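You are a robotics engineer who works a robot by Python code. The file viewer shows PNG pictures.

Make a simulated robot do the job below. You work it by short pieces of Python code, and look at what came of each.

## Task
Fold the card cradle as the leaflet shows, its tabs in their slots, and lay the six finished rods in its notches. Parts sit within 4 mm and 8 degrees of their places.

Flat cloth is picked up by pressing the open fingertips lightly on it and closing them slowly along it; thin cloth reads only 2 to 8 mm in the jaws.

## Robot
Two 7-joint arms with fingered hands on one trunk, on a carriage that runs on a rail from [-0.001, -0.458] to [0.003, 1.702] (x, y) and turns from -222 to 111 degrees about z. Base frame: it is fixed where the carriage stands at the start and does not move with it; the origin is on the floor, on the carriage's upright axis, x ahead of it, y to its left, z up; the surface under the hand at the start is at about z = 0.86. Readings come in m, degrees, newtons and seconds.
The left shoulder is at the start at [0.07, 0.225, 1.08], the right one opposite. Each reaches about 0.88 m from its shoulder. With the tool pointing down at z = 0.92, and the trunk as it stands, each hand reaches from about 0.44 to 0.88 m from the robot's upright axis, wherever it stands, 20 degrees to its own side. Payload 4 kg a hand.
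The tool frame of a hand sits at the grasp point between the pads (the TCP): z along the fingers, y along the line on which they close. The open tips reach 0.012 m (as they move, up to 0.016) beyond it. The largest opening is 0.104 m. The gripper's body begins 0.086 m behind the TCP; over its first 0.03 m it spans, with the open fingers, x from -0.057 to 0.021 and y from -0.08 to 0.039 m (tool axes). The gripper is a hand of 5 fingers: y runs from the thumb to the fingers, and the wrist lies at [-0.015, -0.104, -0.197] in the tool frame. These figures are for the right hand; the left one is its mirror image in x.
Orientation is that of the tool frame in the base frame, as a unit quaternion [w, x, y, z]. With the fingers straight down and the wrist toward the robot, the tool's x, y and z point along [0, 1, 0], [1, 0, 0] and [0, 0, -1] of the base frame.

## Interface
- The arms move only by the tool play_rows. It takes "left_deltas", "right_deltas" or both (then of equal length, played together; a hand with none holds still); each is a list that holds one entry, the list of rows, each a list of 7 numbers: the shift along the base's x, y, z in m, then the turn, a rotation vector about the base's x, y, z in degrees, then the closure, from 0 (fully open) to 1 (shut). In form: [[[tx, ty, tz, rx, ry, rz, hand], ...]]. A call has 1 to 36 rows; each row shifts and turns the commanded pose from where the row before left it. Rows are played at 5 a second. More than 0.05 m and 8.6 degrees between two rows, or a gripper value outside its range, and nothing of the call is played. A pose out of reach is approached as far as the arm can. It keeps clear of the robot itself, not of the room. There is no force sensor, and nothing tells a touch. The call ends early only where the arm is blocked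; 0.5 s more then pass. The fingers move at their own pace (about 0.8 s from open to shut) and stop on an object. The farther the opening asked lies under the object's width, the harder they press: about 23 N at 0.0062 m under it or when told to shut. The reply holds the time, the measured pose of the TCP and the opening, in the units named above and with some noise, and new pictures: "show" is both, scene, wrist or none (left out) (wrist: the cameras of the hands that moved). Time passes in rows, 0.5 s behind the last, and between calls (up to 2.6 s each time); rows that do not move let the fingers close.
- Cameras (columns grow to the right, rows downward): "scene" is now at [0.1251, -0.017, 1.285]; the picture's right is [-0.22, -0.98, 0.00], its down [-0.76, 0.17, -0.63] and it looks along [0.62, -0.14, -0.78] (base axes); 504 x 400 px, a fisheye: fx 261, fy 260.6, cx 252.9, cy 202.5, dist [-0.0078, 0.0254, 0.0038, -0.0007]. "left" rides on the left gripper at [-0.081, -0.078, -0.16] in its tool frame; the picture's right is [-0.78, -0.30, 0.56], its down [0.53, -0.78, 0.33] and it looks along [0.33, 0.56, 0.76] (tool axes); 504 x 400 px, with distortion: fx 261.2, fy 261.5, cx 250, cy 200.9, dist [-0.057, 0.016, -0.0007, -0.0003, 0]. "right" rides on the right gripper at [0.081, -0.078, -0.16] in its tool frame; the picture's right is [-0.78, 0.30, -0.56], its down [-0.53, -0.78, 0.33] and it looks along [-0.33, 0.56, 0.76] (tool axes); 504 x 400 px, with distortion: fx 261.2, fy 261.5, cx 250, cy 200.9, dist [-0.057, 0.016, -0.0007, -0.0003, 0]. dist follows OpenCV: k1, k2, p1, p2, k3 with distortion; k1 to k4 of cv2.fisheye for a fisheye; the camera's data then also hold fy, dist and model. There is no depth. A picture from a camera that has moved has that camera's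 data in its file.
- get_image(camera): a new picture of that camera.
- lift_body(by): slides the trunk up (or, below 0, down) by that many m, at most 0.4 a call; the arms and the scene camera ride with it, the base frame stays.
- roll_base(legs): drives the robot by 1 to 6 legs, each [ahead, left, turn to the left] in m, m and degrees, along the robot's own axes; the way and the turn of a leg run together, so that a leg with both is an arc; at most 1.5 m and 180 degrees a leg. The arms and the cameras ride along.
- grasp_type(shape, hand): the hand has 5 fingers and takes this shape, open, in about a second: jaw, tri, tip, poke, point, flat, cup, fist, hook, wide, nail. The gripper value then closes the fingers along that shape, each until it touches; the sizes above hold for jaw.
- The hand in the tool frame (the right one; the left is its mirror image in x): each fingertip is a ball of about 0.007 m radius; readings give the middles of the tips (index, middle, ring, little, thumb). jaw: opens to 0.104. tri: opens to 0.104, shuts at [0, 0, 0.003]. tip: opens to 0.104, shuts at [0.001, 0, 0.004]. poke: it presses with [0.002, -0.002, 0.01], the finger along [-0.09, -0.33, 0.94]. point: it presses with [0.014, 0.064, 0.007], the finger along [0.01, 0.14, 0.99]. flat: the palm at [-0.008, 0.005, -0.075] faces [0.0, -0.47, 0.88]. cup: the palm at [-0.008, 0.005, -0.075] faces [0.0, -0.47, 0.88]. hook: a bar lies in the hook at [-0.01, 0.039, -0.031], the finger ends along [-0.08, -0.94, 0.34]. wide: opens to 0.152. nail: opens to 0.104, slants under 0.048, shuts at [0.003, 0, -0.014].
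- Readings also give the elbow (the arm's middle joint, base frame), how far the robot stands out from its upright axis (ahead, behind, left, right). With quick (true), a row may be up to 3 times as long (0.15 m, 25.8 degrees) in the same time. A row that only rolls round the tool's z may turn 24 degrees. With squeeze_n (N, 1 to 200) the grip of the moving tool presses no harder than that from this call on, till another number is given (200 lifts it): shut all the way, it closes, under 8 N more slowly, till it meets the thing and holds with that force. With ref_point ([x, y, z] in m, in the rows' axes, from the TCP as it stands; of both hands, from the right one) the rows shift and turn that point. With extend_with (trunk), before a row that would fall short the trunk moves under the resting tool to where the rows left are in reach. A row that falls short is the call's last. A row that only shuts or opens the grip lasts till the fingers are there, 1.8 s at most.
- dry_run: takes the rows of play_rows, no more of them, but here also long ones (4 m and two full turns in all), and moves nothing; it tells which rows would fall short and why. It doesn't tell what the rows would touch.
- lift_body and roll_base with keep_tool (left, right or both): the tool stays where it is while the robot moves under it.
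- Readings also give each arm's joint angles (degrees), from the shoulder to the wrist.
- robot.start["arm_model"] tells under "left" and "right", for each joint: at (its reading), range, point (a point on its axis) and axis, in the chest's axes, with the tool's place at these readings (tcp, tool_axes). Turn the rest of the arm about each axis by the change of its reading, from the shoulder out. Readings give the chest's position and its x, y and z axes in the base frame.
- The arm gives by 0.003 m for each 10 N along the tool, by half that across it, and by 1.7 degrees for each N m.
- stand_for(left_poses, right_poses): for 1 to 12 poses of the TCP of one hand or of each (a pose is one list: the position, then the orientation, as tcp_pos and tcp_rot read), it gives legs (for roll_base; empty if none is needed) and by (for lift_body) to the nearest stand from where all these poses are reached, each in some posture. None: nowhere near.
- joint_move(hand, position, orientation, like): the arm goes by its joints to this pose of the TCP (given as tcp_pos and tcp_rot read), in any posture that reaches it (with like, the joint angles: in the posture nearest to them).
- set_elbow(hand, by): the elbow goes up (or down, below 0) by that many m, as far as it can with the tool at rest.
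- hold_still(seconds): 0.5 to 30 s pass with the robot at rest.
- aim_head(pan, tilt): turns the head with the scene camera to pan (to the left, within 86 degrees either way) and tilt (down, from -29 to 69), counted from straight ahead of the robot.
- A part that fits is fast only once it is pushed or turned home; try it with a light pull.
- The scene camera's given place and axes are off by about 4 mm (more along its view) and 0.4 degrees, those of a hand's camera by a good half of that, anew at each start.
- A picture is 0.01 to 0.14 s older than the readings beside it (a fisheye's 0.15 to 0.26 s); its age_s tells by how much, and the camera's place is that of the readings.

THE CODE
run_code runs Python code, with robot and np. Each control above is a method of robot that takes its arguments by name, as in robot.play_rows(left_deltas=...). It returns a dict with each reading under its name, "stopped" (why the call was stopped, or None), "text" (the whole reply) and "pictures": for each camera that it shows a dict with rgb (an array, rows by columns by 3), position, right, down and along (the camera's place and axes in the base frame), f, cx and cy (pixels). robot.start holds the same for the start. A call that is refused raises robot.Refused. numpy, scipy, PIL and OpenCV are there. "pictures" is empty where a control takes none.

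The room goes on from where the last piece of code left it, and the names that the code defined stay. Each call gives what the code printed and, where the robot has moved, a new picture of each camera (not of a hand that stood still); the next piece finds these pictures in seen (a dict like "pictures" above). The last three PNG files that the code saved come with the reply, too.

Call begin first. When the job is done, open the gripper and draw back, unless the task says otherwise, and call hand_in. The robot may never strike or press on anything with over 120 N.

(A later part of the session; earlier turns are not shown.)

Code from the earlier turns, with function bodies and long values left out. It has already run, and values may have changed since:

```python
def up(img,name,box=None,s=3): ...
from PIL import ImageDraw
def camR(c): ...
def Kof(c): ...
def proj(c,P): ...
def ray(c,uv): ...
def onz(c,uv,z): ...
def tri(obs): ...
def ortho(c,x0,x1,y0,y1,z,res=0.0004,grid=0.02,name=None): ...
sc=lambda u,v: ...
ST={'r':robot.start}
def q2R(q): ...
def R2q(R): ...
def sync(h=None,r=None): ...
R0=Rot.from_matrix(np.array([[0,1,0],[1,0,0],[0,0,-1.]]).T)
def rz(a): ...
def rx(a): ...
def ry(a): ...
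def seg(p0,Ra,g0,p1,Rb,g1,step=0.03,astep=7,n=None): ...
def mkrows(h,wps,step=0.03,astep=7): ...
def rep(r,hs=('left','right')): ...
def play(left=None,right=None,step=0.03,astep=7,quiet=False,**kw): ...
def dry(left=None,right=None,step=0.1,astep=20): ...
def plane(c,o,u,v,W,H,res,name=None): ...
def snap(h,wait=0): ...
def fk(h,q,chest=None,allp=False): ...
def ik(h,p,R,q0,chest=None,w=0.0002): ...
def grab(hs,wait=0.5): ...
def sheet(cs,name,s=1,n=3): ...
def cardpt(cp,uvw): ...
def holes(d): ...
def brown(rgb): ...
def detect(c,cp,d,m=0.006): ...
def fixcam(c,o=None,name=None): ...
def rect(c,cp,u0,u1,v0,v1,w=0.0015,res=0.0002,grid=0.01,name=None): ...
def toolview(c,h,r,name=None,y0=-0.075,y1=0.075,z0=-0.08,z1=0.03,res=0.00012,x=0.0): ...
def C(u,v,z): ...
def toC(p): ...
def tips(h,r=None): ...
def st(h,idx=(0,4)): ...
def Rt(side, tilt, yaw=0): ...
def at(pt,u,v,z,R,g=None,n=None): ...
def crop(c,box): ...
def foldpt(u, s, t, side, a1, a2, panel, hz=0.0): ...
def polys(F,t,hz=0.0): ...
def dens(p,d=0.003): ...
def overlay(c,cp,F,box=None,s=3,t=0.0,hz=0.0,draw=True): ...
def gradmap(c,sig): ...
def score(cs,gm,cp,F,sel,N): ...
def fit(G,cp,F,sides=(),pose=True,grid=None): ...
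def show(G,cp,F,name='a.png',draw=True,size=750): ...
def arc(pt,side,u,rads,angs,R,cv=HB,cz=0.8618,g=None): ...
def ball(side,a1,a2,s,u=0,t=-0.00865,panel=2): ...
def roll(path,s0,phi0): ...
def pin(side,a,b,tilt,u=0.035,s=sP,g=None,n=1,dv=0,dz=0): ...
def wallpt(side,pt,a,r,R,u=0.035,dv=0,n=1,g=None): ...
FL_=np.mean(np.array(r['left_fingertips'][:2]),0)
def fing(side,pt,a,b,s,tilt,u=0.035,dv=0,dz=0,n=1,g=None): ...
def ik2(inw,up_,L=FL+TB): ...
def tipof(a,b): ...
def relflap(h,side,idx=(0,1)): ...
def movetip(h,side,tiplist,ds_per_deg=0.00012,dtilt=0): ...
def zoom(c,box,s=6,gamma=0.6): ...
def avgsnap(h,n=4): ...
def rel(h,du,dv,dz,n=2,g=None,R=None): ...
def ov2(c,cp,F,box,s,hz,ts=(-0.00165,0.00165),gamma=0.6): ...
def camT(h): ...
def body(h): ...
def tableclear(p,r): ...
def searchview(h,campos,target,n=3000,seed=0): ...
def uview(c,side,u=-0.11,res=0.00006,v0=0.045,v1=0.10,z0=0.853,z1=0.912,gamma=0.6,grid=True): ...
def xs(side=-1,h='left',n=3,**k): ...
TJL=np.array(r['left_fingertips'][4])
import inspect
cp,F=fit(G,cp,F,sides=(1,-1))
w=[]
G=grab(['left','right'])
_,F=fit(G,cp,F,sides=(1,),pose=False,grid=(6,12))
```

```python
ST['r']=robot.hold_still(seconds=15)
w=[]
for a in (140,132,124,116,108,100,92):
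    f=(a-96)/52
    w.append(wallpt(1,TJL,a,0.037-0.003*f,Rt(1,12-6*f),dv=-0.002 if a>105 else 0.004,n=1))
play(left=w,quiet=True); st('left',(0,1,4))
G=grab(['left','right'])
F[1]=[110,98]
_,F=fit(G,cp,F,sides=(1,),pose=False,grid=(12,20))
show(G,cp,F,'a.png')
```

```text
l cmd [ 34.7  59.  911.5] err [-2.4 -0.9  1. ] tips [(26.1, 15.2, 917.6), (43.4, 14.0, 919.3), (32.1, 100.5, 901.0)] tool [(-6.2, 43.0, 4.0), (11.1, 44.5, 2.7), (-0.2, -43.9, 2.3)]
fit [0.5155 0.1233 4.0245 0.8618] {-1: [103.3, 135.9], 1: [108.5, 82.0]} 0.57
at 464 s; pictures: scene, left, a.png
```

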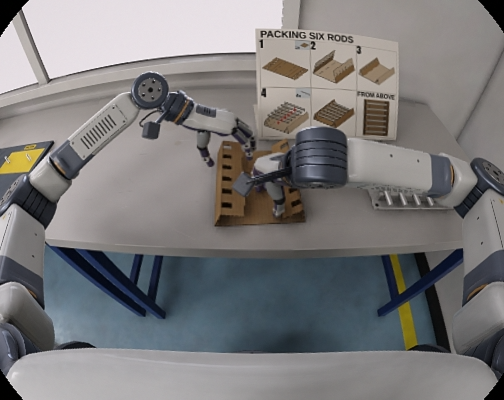

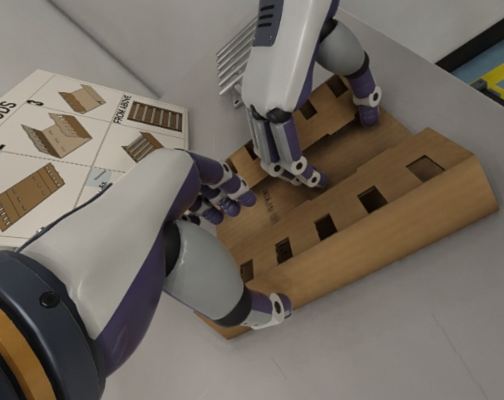

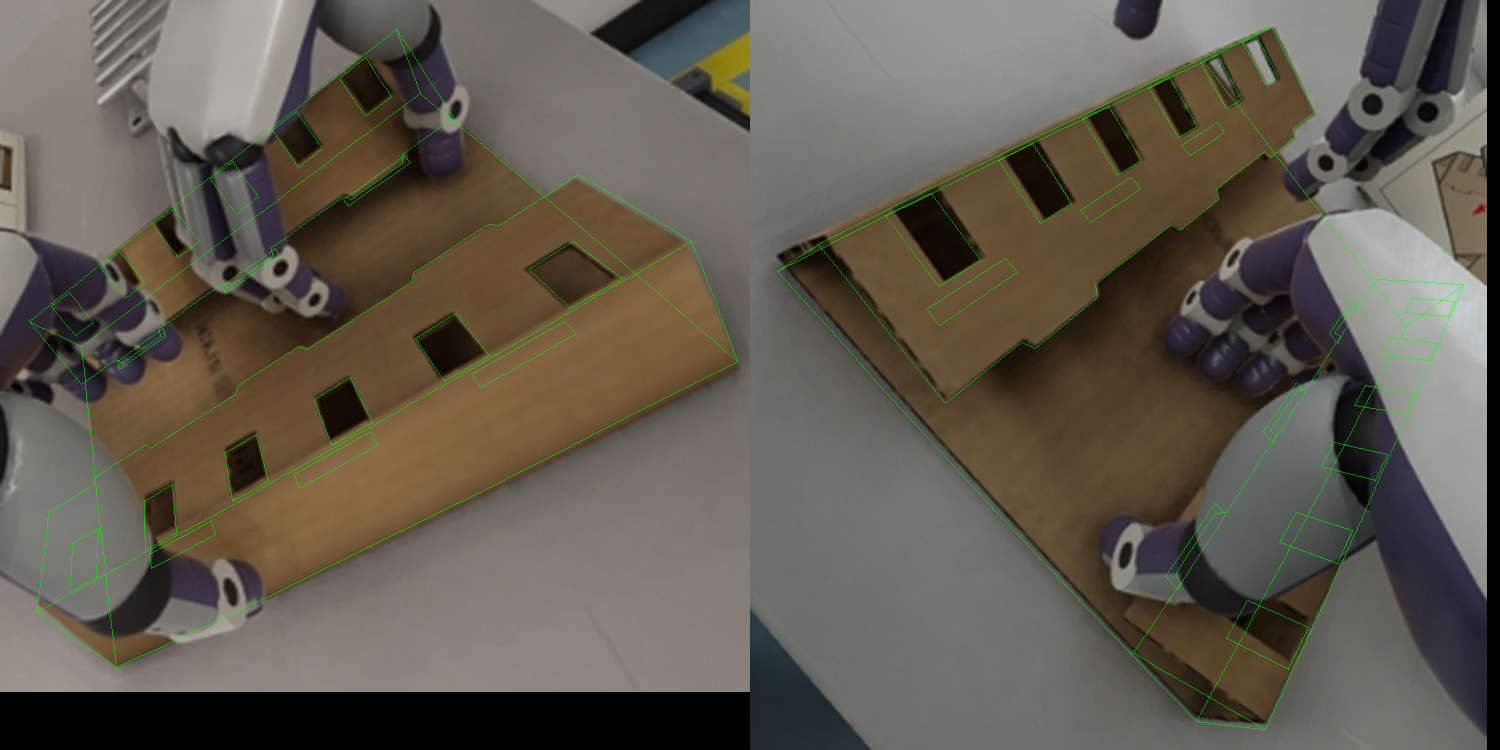

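```python
_,F=fit(G,cp,F,sides=(-1,),pose=False,grid=(12,24))
sheet([zoom(G['left'],(220,60,400,220),5),zoom(G['right'],(180,270,340,400),5.5)],'a.png',n=2)
show(G,cp,F,'b.png')
```

```text
fit [0.5155 0.1233 4.0245 0.8618] {-1: [105.5, 106.3], 1: [108.5, 82.0]} 0.585
at 464 s; pictures: a.png, b.png
```

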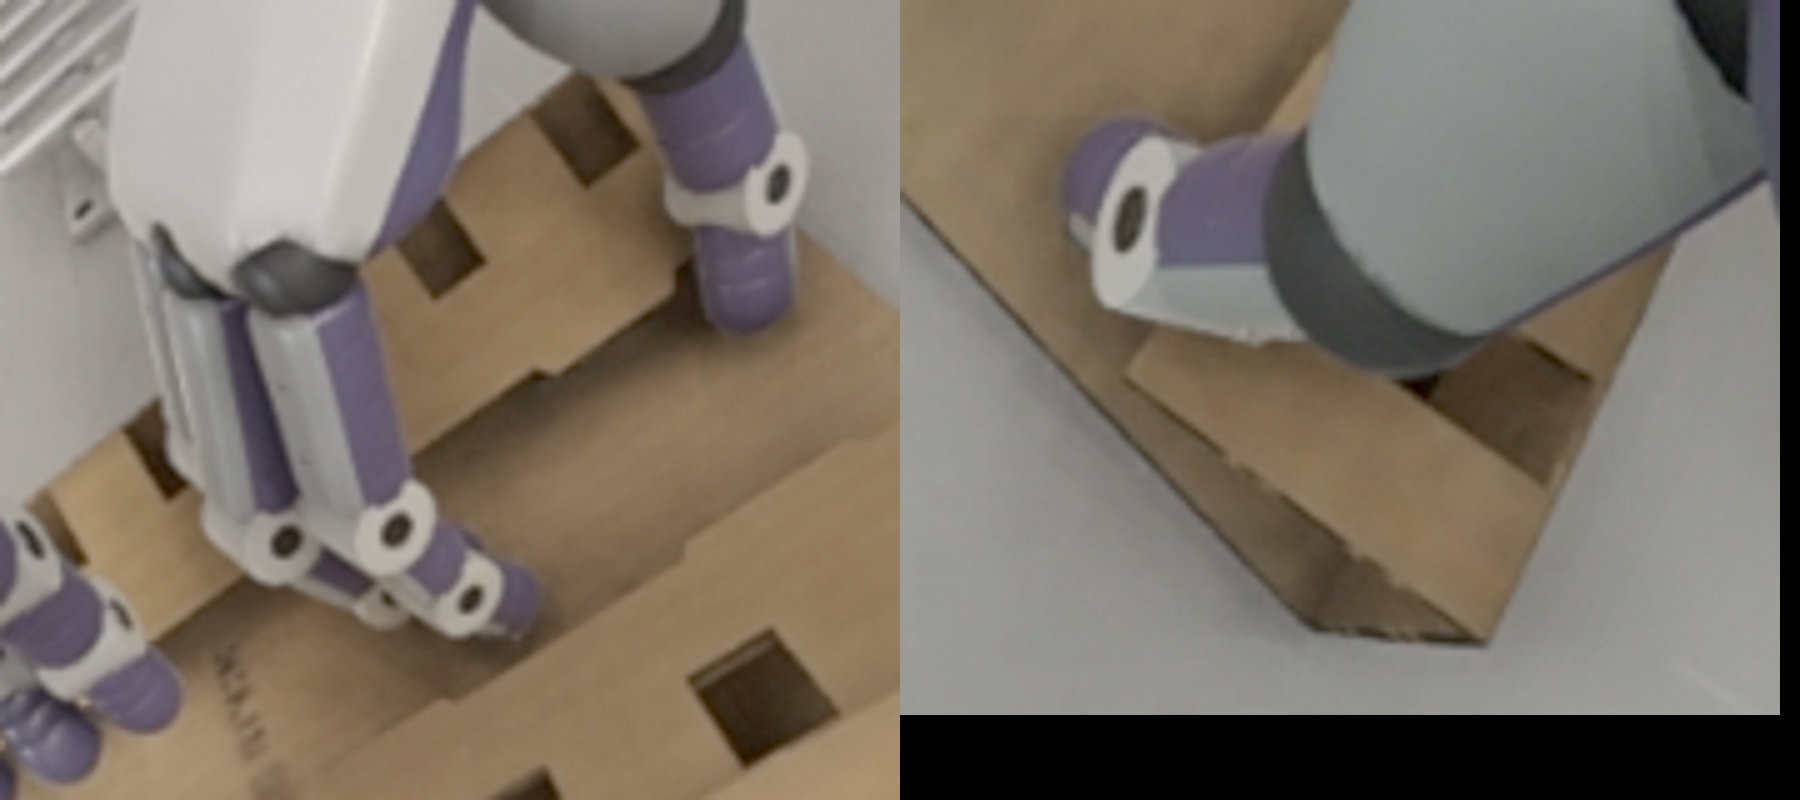

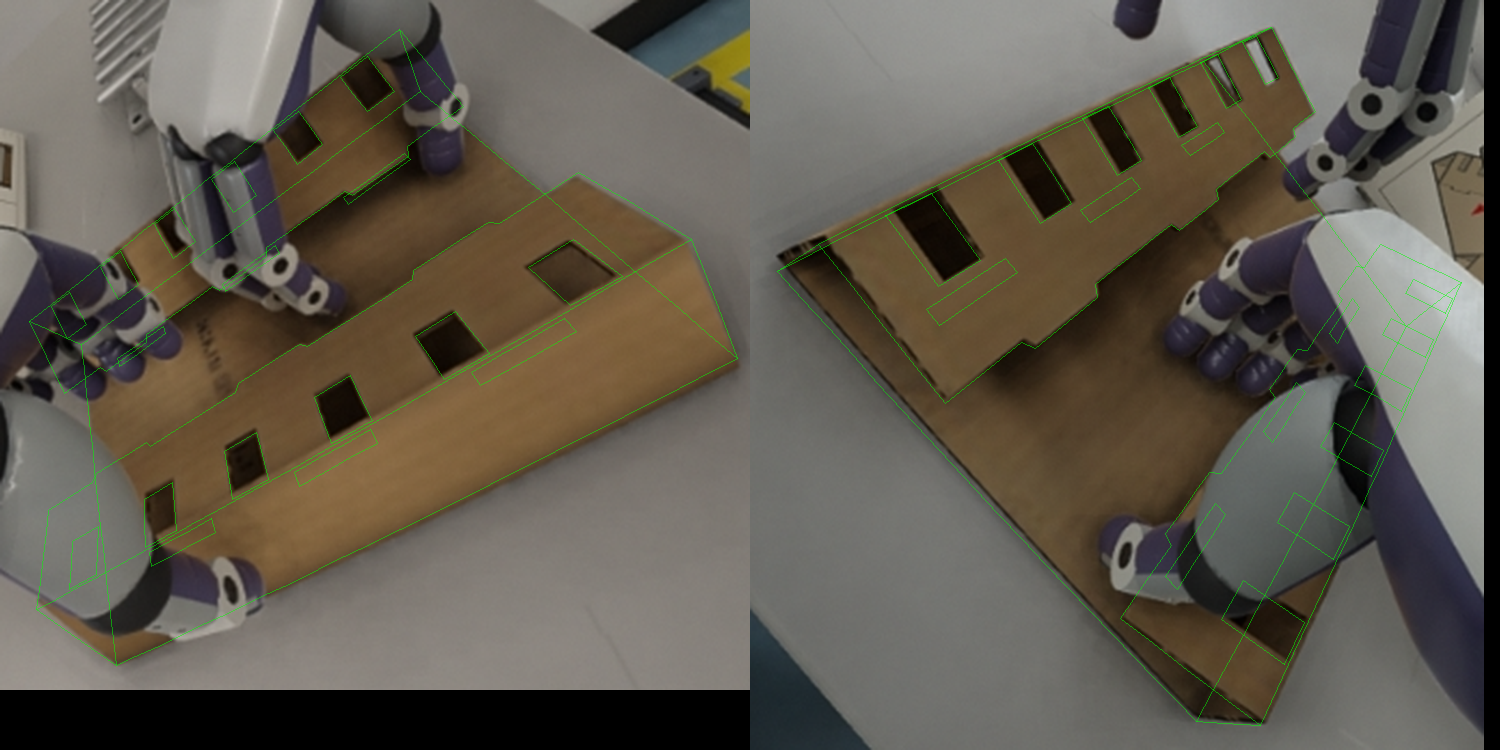

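```python
play(right=[rel('right',0,0.002,0.012,n=2),rel('right',0,0.008,0.03,n=2),rel('right',0,0.012,0.085,n=3)],left=[rel('left',0,0.005,0.02,n=2),rel('left',0,0.03,0.07,n=3)],quiet=True)
G=grab(['left','right']); sync()
cp,F=fit(G,cp,F,sides=(-1,1),grid=(6,16))
show(G,cp,F,'a.png')
for i in range(4):
    G=grab(['left','right'],wait=15); print(ST['r']['time_s'],end=' ')
    _,F=fit(G,cp,F,sides=(-1,1),pose=False)
```

```text
fit [0.5161 0.1236 3.6532 0.8618] {-1: [103.8, 105.1], 1: [110.2, 79.5]} 0.703
481.7 fit [0.5161 0.1236 3.6532 0.8618] {-1: [103.7, 106.0], 1: [110.3, 79.5]} 0.702
496.7 fit [0.5161 0.1236 3.6532 0.8618] {-1: [103.8, 105.8], 1: [110.3, 79.5]} 0.701
511.7 fit [0.5161 0.1236 3.6532 0.8618] {-1: [103.7, 105.6], 1: [110.3, 79.6]} 0.697
526.7 fit [0.5161 0.1236 3.6532 0.8618] {-1: [103.8, 105.8], 1: [110.3, 79.5]} 0.702
at 527 s; pictures: scene, right, left, a.png
```

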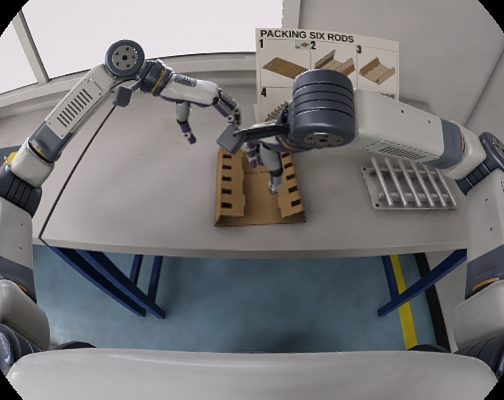

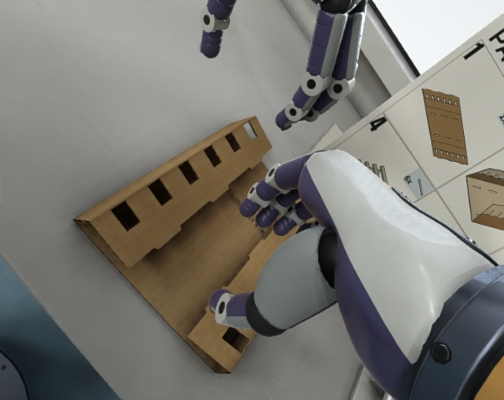

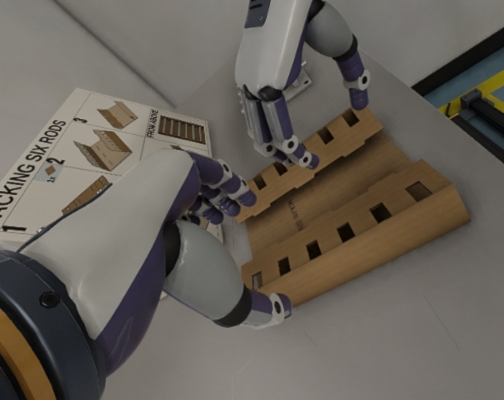

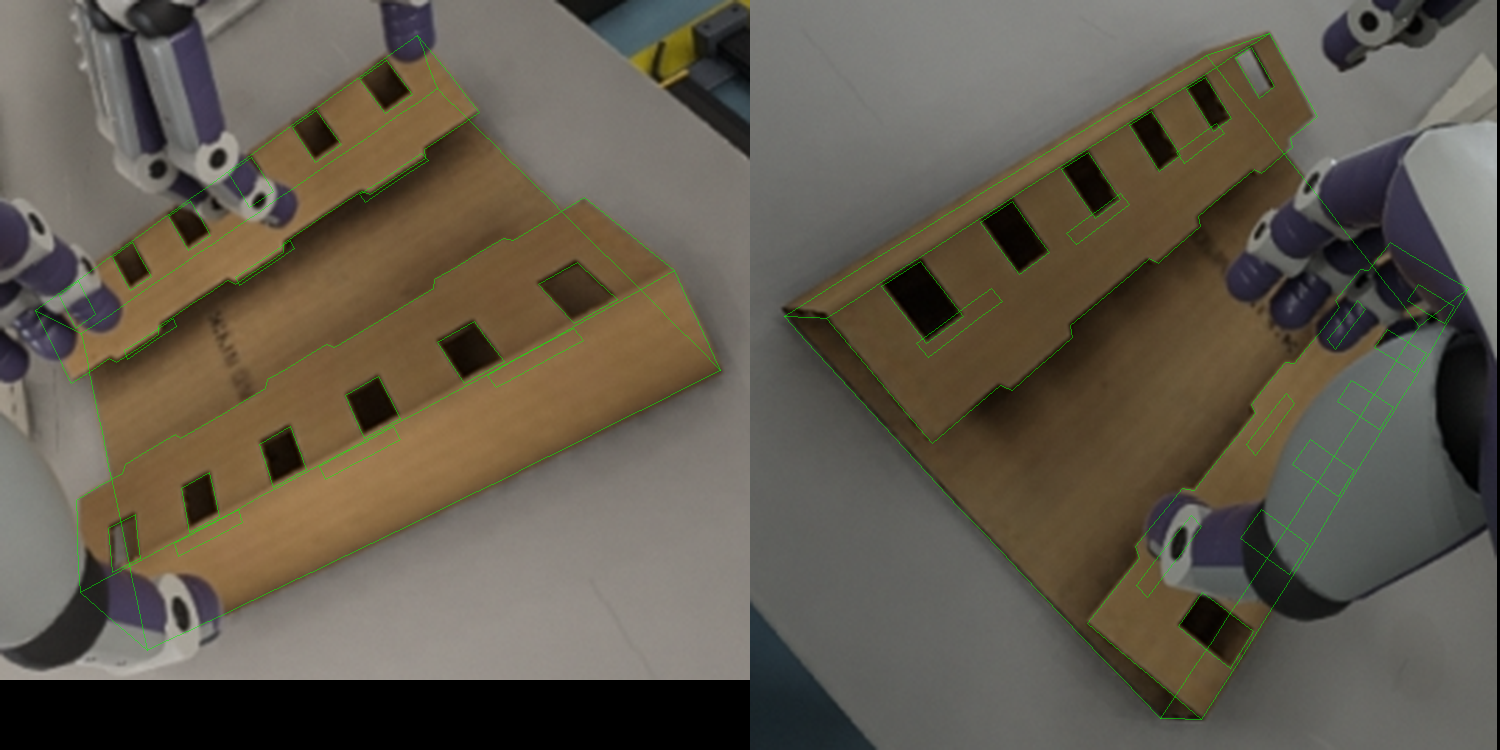

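```python
Rh=rz(cp[2]+20)*R0
play(right=[(C(-0.057,-0.013,0.93),Rh,0.45,3),(C(-0.057,-0.013,0.89),Rh,0.45,3),(C(-0.057,-0.013,0.879),Rh,0.45,2),(C(-0.057,-0.013,0.871),Rh,0.45,3)],quiet=True)
st('right',(0,1,2,3,4))
w=[fing(1,FL_,110,80,0.034,20,dz=0.04,n=None,g=0.5),fing(1,FL_,110,80,0.034,20,dz=0.006,n=4)]
print(dry(left=w)['text'][:400])
play(left=w,quiet=True); st('left',(0,1,2,4))
G=grab(['left','right'])
cp,F=fit(G,cp,F,sides=(-1,1))
show(G,cp,F,'a.png')
```

```text
r cmd [-57. -13. 871.] err [2.2 0.4 3.2] tips [(-24.1, 5.2, 870.2), (-16.7, -10.2, 870.5), (-11.6, -24.8, 873.1), (-3.9, -39.1, 887.0), (-90.0, -25.5, 871.1)] tool [(6.2, 34.9, 4.2), (-10.9, 36.6, 3.9), (-26.3, 36.4, 1.3), (-42.4, 38.8, -12.6), (0.0, -37.5, 2.9)]
every row is in reach
left fingertips at the last pose, as now bent (base frame): [[0.542, 0.155, 0.915], [0.559, 0.155, 0.916], [0.575, 0.158, 0.919], [0.589, 0.163, 0.931], [0.542, 0.237, 0.886]]
l cmd [ 35.   71.5 902.7] err [-3.1  1.8  0.9] tips [(25.6, 40.9, 911.3), (42.9, 39.1, 910.9), (60.2, 41.4, 913.3), (32.5, 104.0, 889.0)] tool [(-6.2, 33.2, 3.9), (11.1, 34.6, 4.9), (28.4, 33.2, 1.8), (0.4, -33.8, 3.2)]
fit [0.5157 0.1219 3.7697 0.8618] {-1: [103.6, 108.2], 1: [109.7, 80.9]} 0.614
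at 532 s; pictures: scene, right, left, a.png
```

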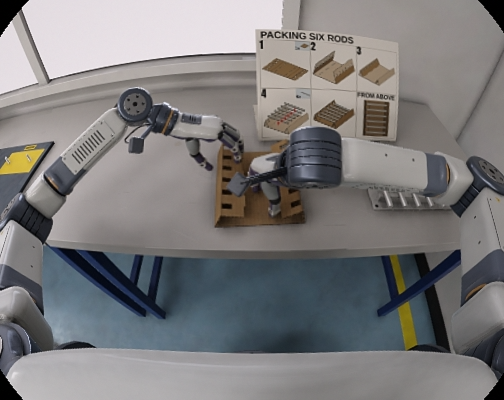

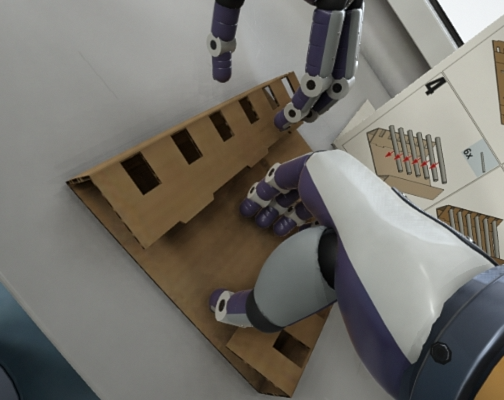

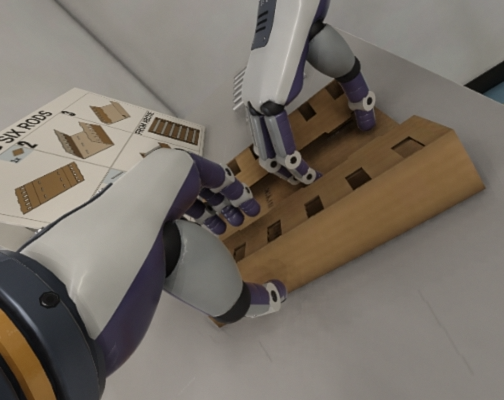

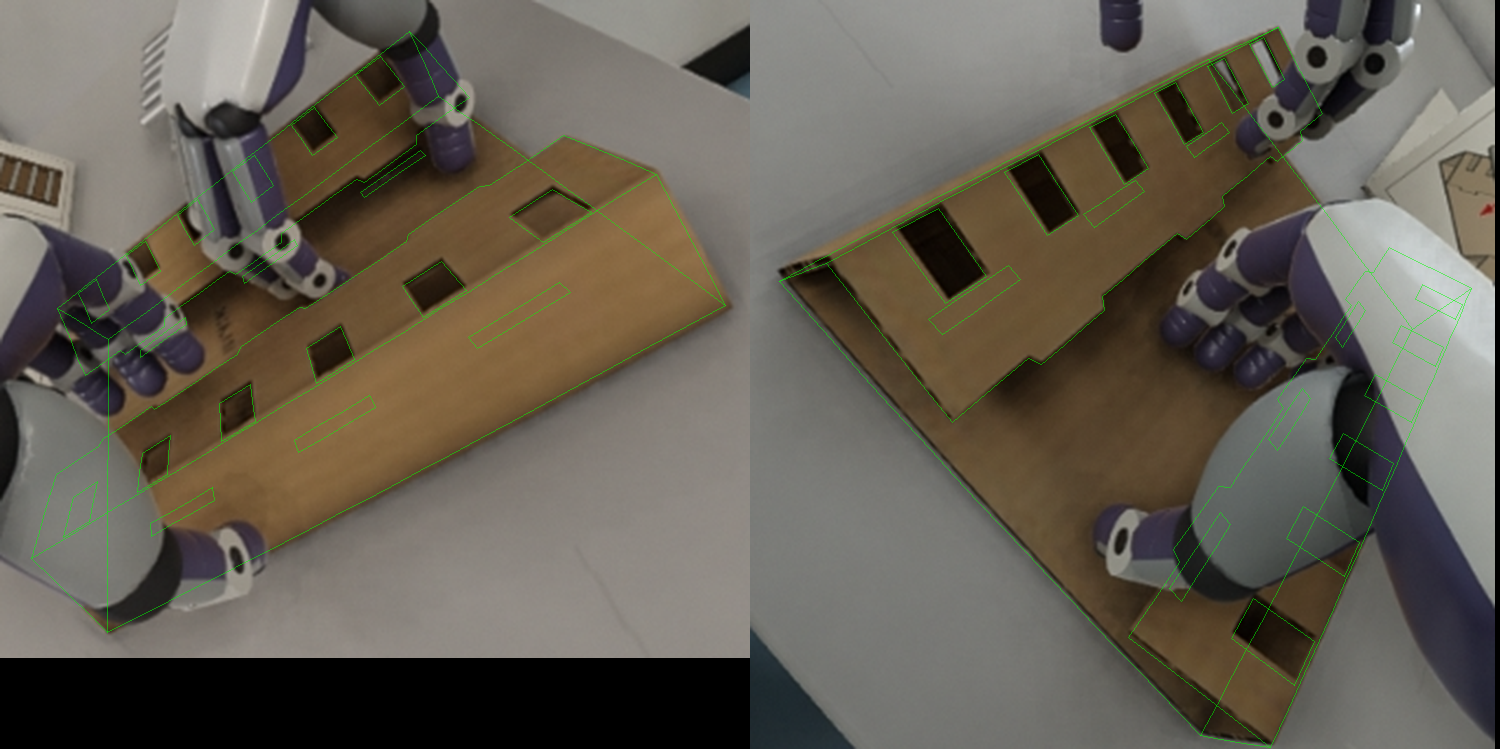

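```python
w=[fing(1,FL_,110,80,0.034,20,n=2),fing(1,FL_,112,90,0.035,16,n=2),fing(1,FL_,113,100,0.036,12,n=2),fing(1,FL_,113,108,0.036,8,n=2),fing(1,FL_,112,114,0.036,5,n=2)]
play(left=w,quiet=True); st('left',(0,1,2,4))
G=grab(['left','right'])
F[1]=[112,114]
_,F=fit(G,cp,F,sides=(1,),pose=False,grid=(9,12))
print(tipof(*F[1]),np.round(np.array(relflap('left',1))*1000,1))
show(G,cp,F,'a.png')
```

```text
l cmd [ 35.   74.7 882. ] err [-2.1 -1.4  1.6] tips [(26.2, 38.8, 882.7), (43.9, 38.4, 881.8), (61.2, 40.0, 884.8), (33.4, 106.7, 877.4)] tool [(-6.6, 34.3, 4.0), (11.1, 34.6, 4.9), (28.4, 33.2, 1.8), (0.4, -33.8, 3.2)]
fit [0.5157 0.1219 3.7697 0.8618] {-1: [103.6, 108.2], 1: [112.0, 104.8]} 0.567
(np.float64(53.8), np.float64(10.5)) [38.7 -6. ]
at 534 s; pictures: scene, left, a.png
```

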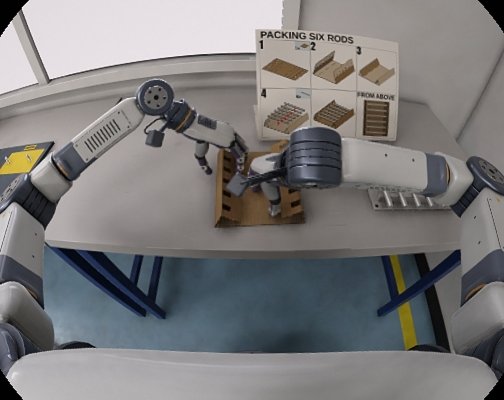

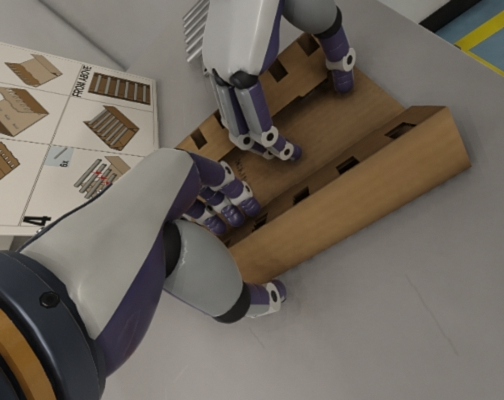

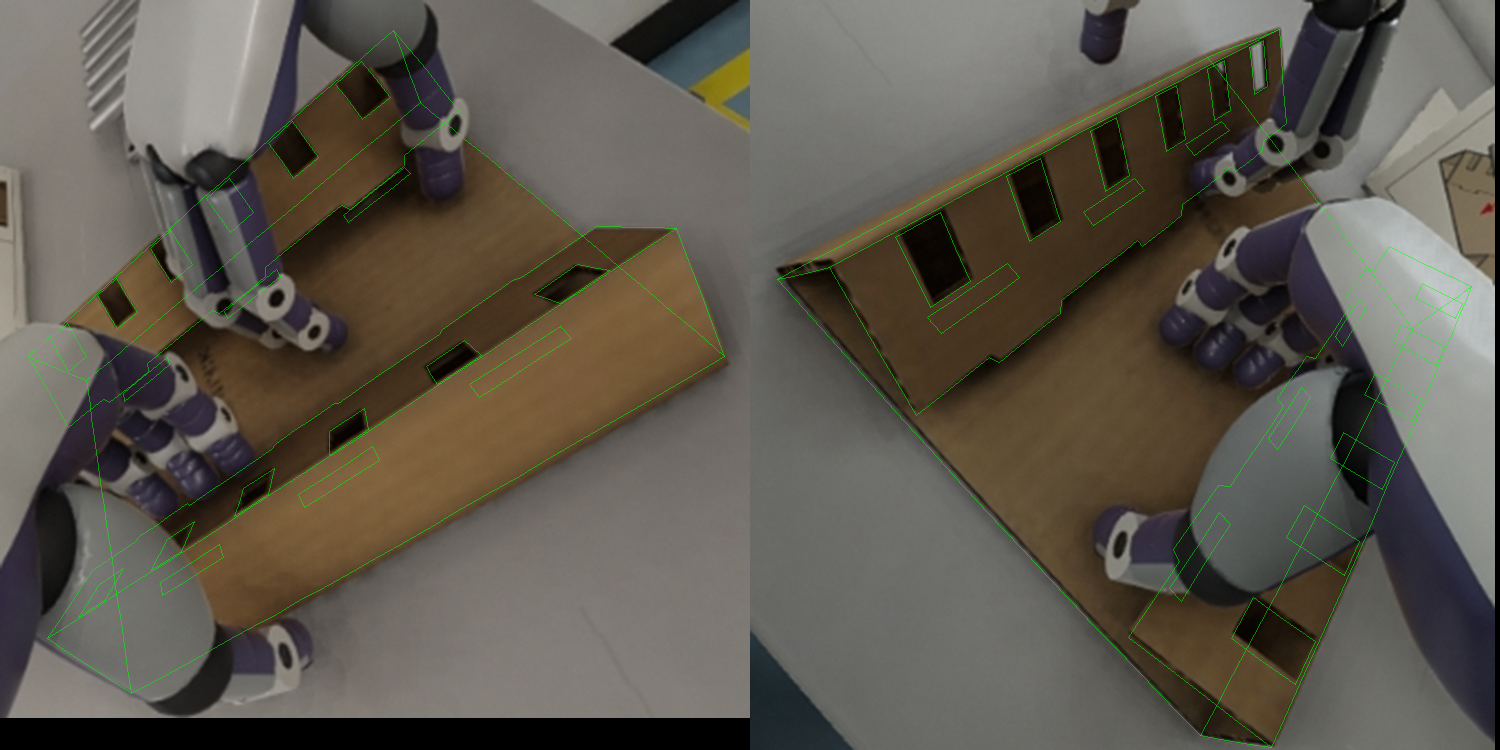

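```python
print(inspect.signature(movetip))
def obs(side=1,cams=('left','right'),box=None,nm='a.png',grid=(6,8),wait=0.5):
    global G,F
    G=grab(list(cams),wait=wait)
    _,F=fit(G,cp,F,sides=(side,),pose=False,grid=grid)
    h='left' if side>0 else 'right'; o='right' if side>0 else 'left'
    print('t',ST['r']['time_s'],'tip',tipof(*F[side]),'finger',np.round(np.array(relflap(h,side))*1000,1))
    c=avgsnap(o,3); G['avg']=c
    box=box or ((50,80,300,250) if side>0 else (204,80,454,250))
    z=zoom(c,box,6); z.save(nm); del G['avg']; return c
movetip('left',1,[(0.050,0.006),(0.046,0.003)])
F[1]=list(ik2(0.046,0.003))
c=obs(1)
```

```text
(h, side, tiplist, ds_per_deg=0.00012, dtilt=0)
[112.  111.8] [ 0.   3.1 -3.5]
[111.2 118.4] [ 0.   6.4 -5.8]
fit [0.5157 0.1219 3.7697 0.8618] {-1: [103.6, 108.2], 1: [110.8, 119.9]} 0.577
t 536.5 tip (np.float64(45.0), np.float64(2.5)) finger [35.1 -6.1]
at 536 s; pictures: scene, left, a.png
```

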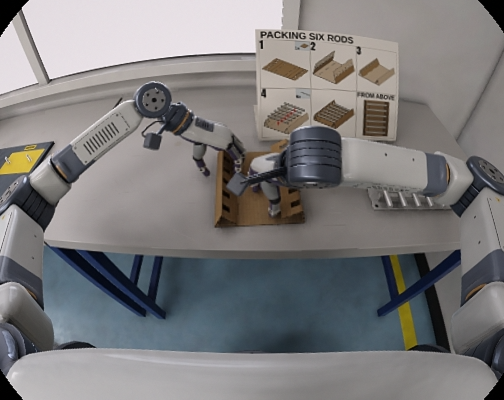

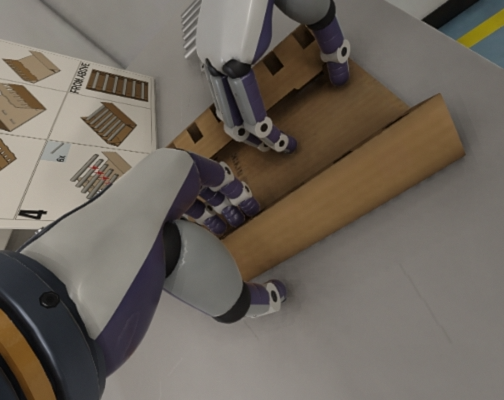

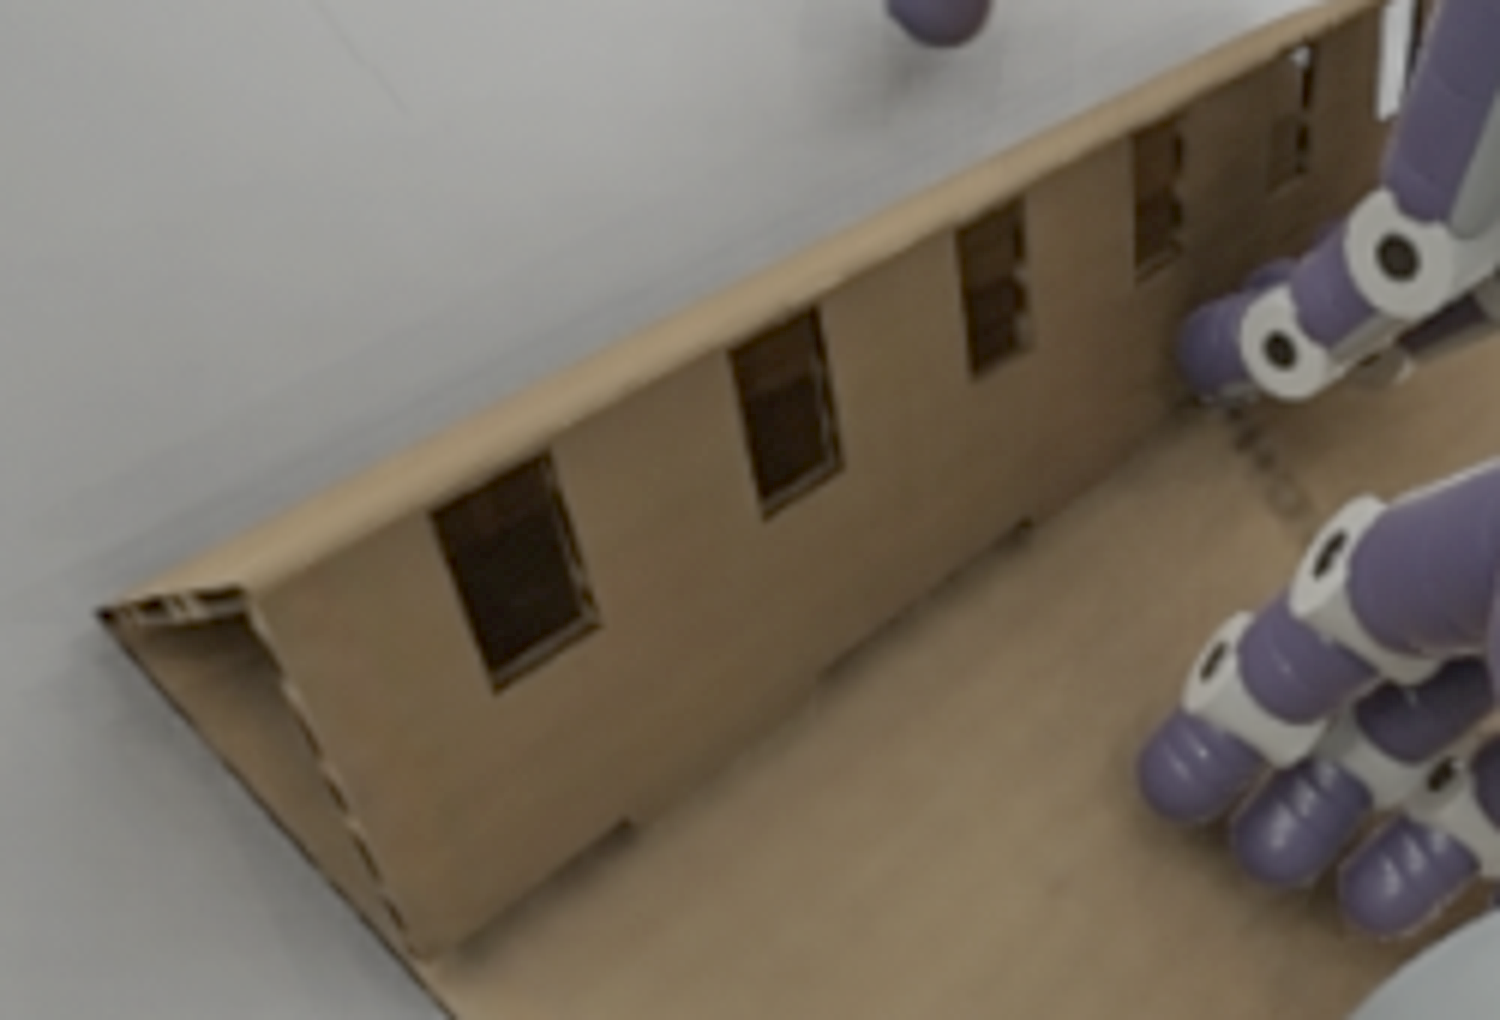

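```python
movetip('left',1,[(0.042,0.0022),(0.039,0.002)])
F[1]=list(ik2(0.039,0.0022))
c=obs(1)
```

```text
[108.2 124.4] [ 0.   2.7 -0. ]
[105.4 128.7] [0.  5.4 0. ]
fit [0.5157 0.1219 3.7697 0.8618] {-1: [103.6, 108.2], 1: [105.6, 125.2]} 0.568
t 538.3 tip (np.float64(41.3), np.float64(3.6)) finger [35.4 -2.9]
at 538 s; pictures: scene, left, a.png
```

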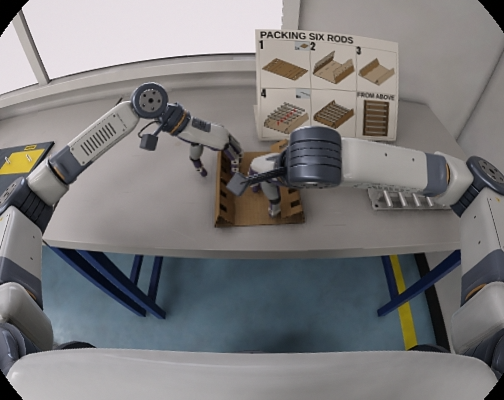

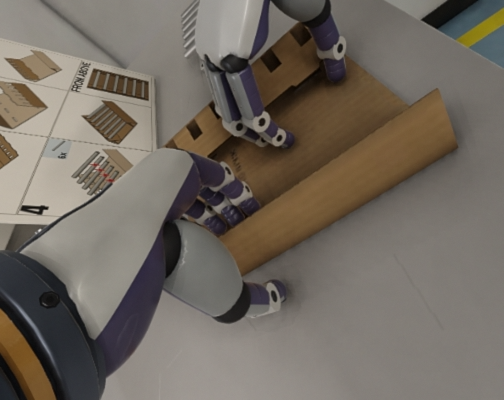

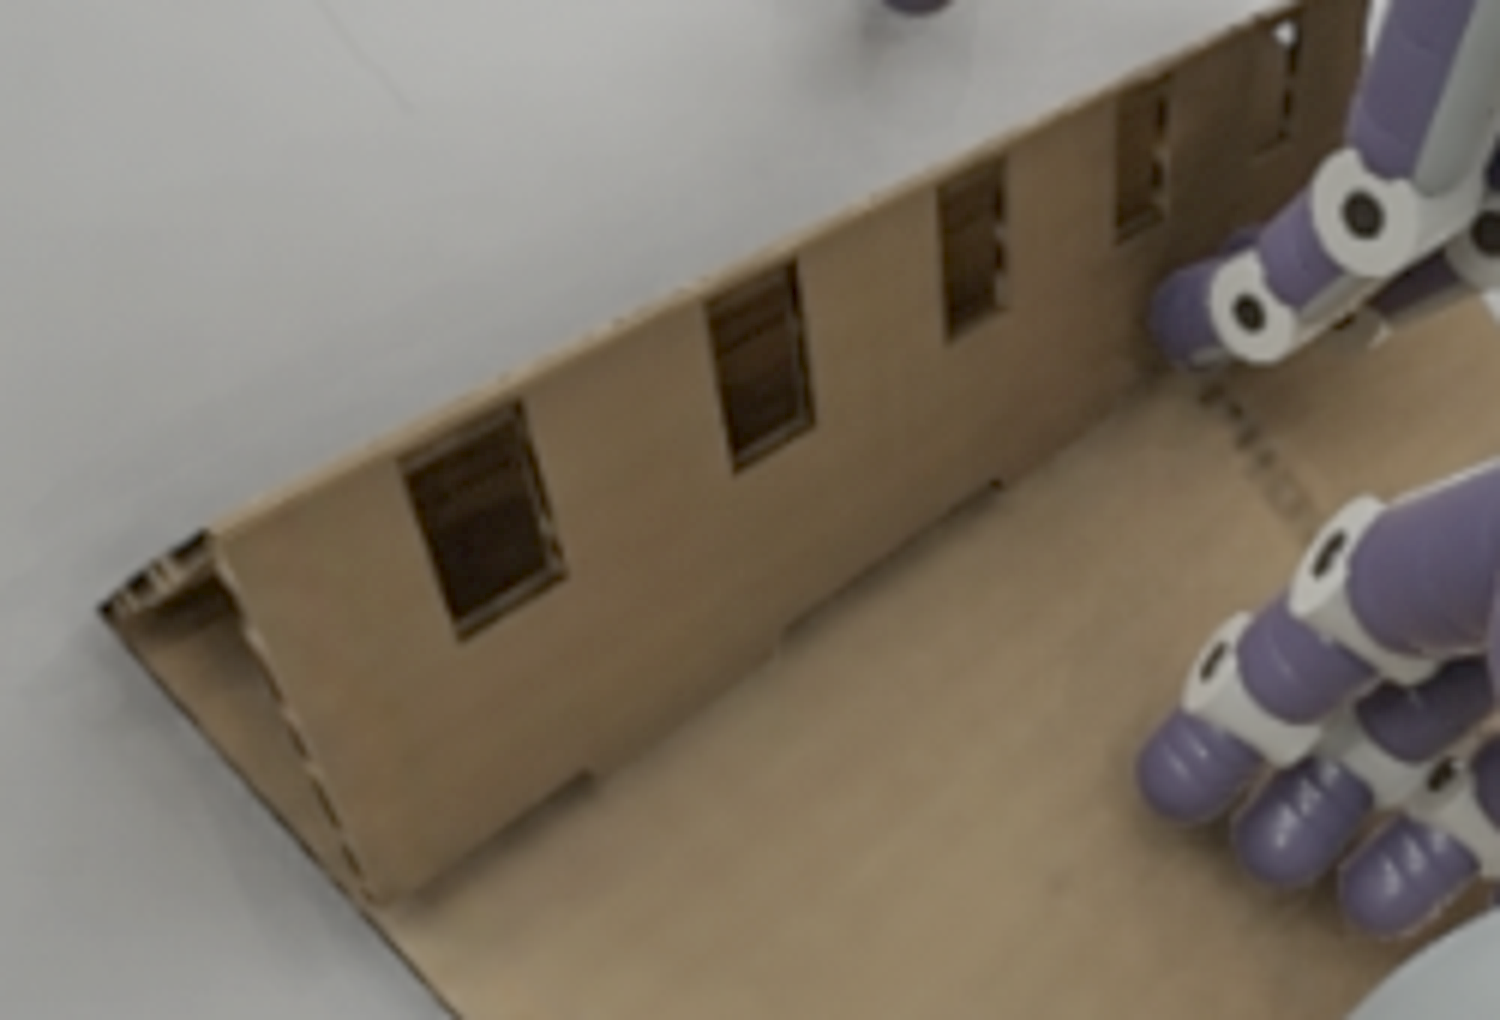

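```python
def obs1(side,first=False,box=None,nm='a.png',s=6,draw=False,wait=0.5):
    global F,cpO,cO
    o='right' if side>0 else 'left'
    ST['r']=robot.hold_still(seconds=wait)
    c=avgsnap(o,3)
    if first: cO={k:c[k] for k in('position','right','down','along')}; cpO=cp.copy()
    c.update(cO)
    cpO,F=fit({o:c},cpO,F,sides=(side,),pose=first,grid=(6,8))
    print('t',ST['r']['time_s'],'tip',tipof(*F[side]))
    box=box or ((50,80,300,250) if side>0 else (204,80,454,250))
    z=zoom(c,box,s)
    if draw:
        d=ImageDraw.Draw(z,'RGBA')
        for k,p in polys(F,0.0013)[:2+3]+polys(F,0.0013)[-11:-8]:
            uv=(proj(fixcam(c),cardpt(cpO,p))+0.5-box[:2])*s; d.line([tuple(x) for x in uv],fill=(0,255,0,120))
    z.save(nm); return c
c=obs1(1,first=True)
play(left=[rel('left',0,0.003,-0.0012,n=3)],quiet=True)
c=obs1(1,draw=True)
```

```text
fit [0.5155 0.125  3.9335 0.8618] {-1: [103.6, 108.2], 1: [108.0, 119.1]} 0.603
t 538.9 tip (np.float64(45.3), np.float64(5.1))
fit [0.5155 0.125  3.9335 0.8618] {-1: [103.6, 108.2], 1: [105.8, 128.6]} 0.576
t 540.5 tip (np.float64(39.1), np.float64(1.8))
at 541 s; pictures: scene, left, a.png
```

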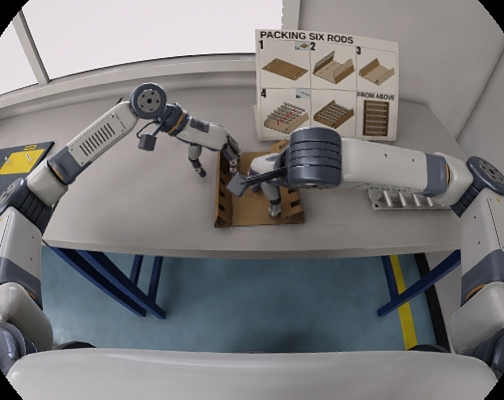

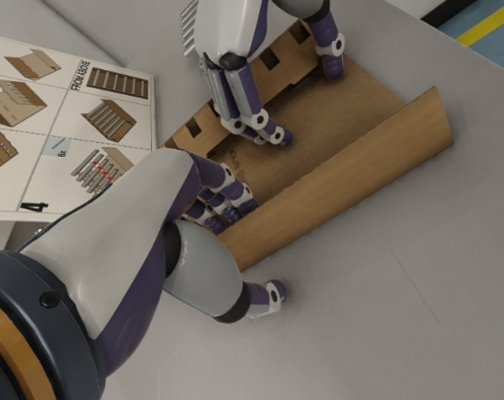

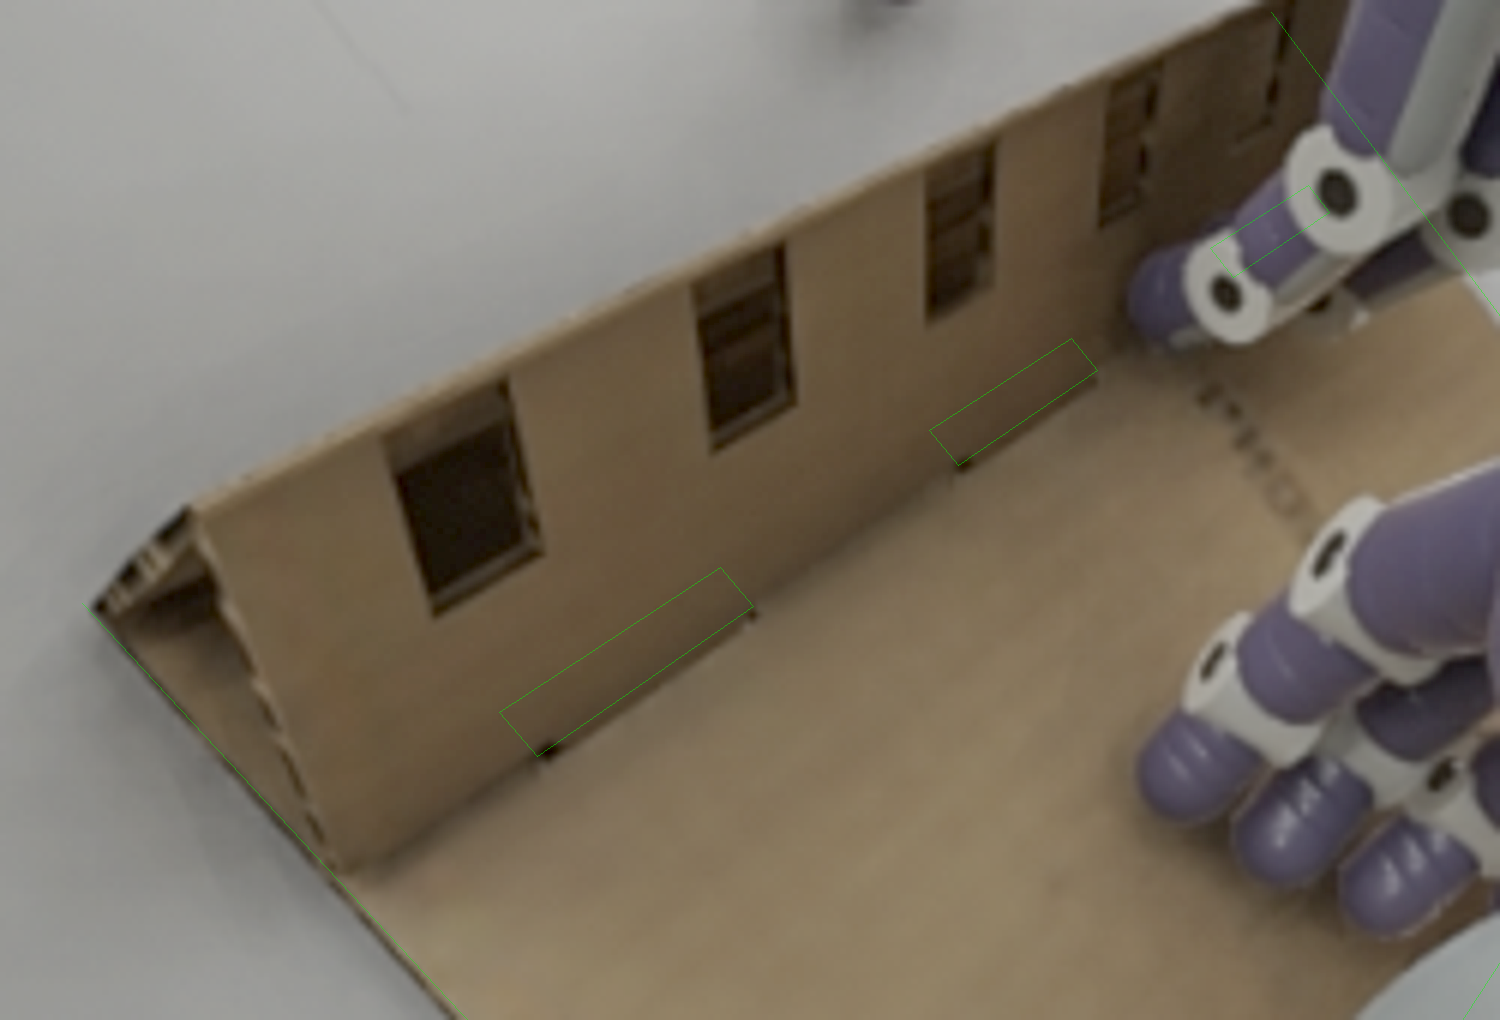

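```python
play(left=[rel('left',0,0.001,-0.0012,n=2)],quiet=True)
c1=obs1(1)
play(left=[rel('left',0,0.0,-0.002,n=2)],quiet=True)
c2=obs1(1)
bx=(85,140,225,240)
sheet([zoom(x,bx,7) for x in (c,c1,c2)],'a.png',n=2)
st('left',(0,1,2,4))
```

```text
fit [0.5155 0.125  3.9335 0.8618] {-1: [103.6, 108.2], 1: [106.2, 128.6]} 0.57
t 541.8 tip (np.float64(39.1), np.float64(1.6))
fit [0.5155 0.125  3.9335 0.8618] {-1: [103.6, 108.2], 1: [106.2, 128.5]} 0.561
t 543.3 tip (np.float64(39.2), np.float64(1.6))
l cmd [ 35.   90.6 871.8] err [-2.3 -0.1  5.8] tips [(26.7, 57.3, 876.2), (43.5, 56.3, 876.5), (61.0, 57.1, 879.1), (33.4, 123.8, 871.2)] tool [(-5.9, 32.9, 4.6), (10.9, 33.8, 4.4), (28.4, 33.2, 1.8), (0.4, -33.8, 3.2)]
at 543 s; pictures: scene, a.png
```

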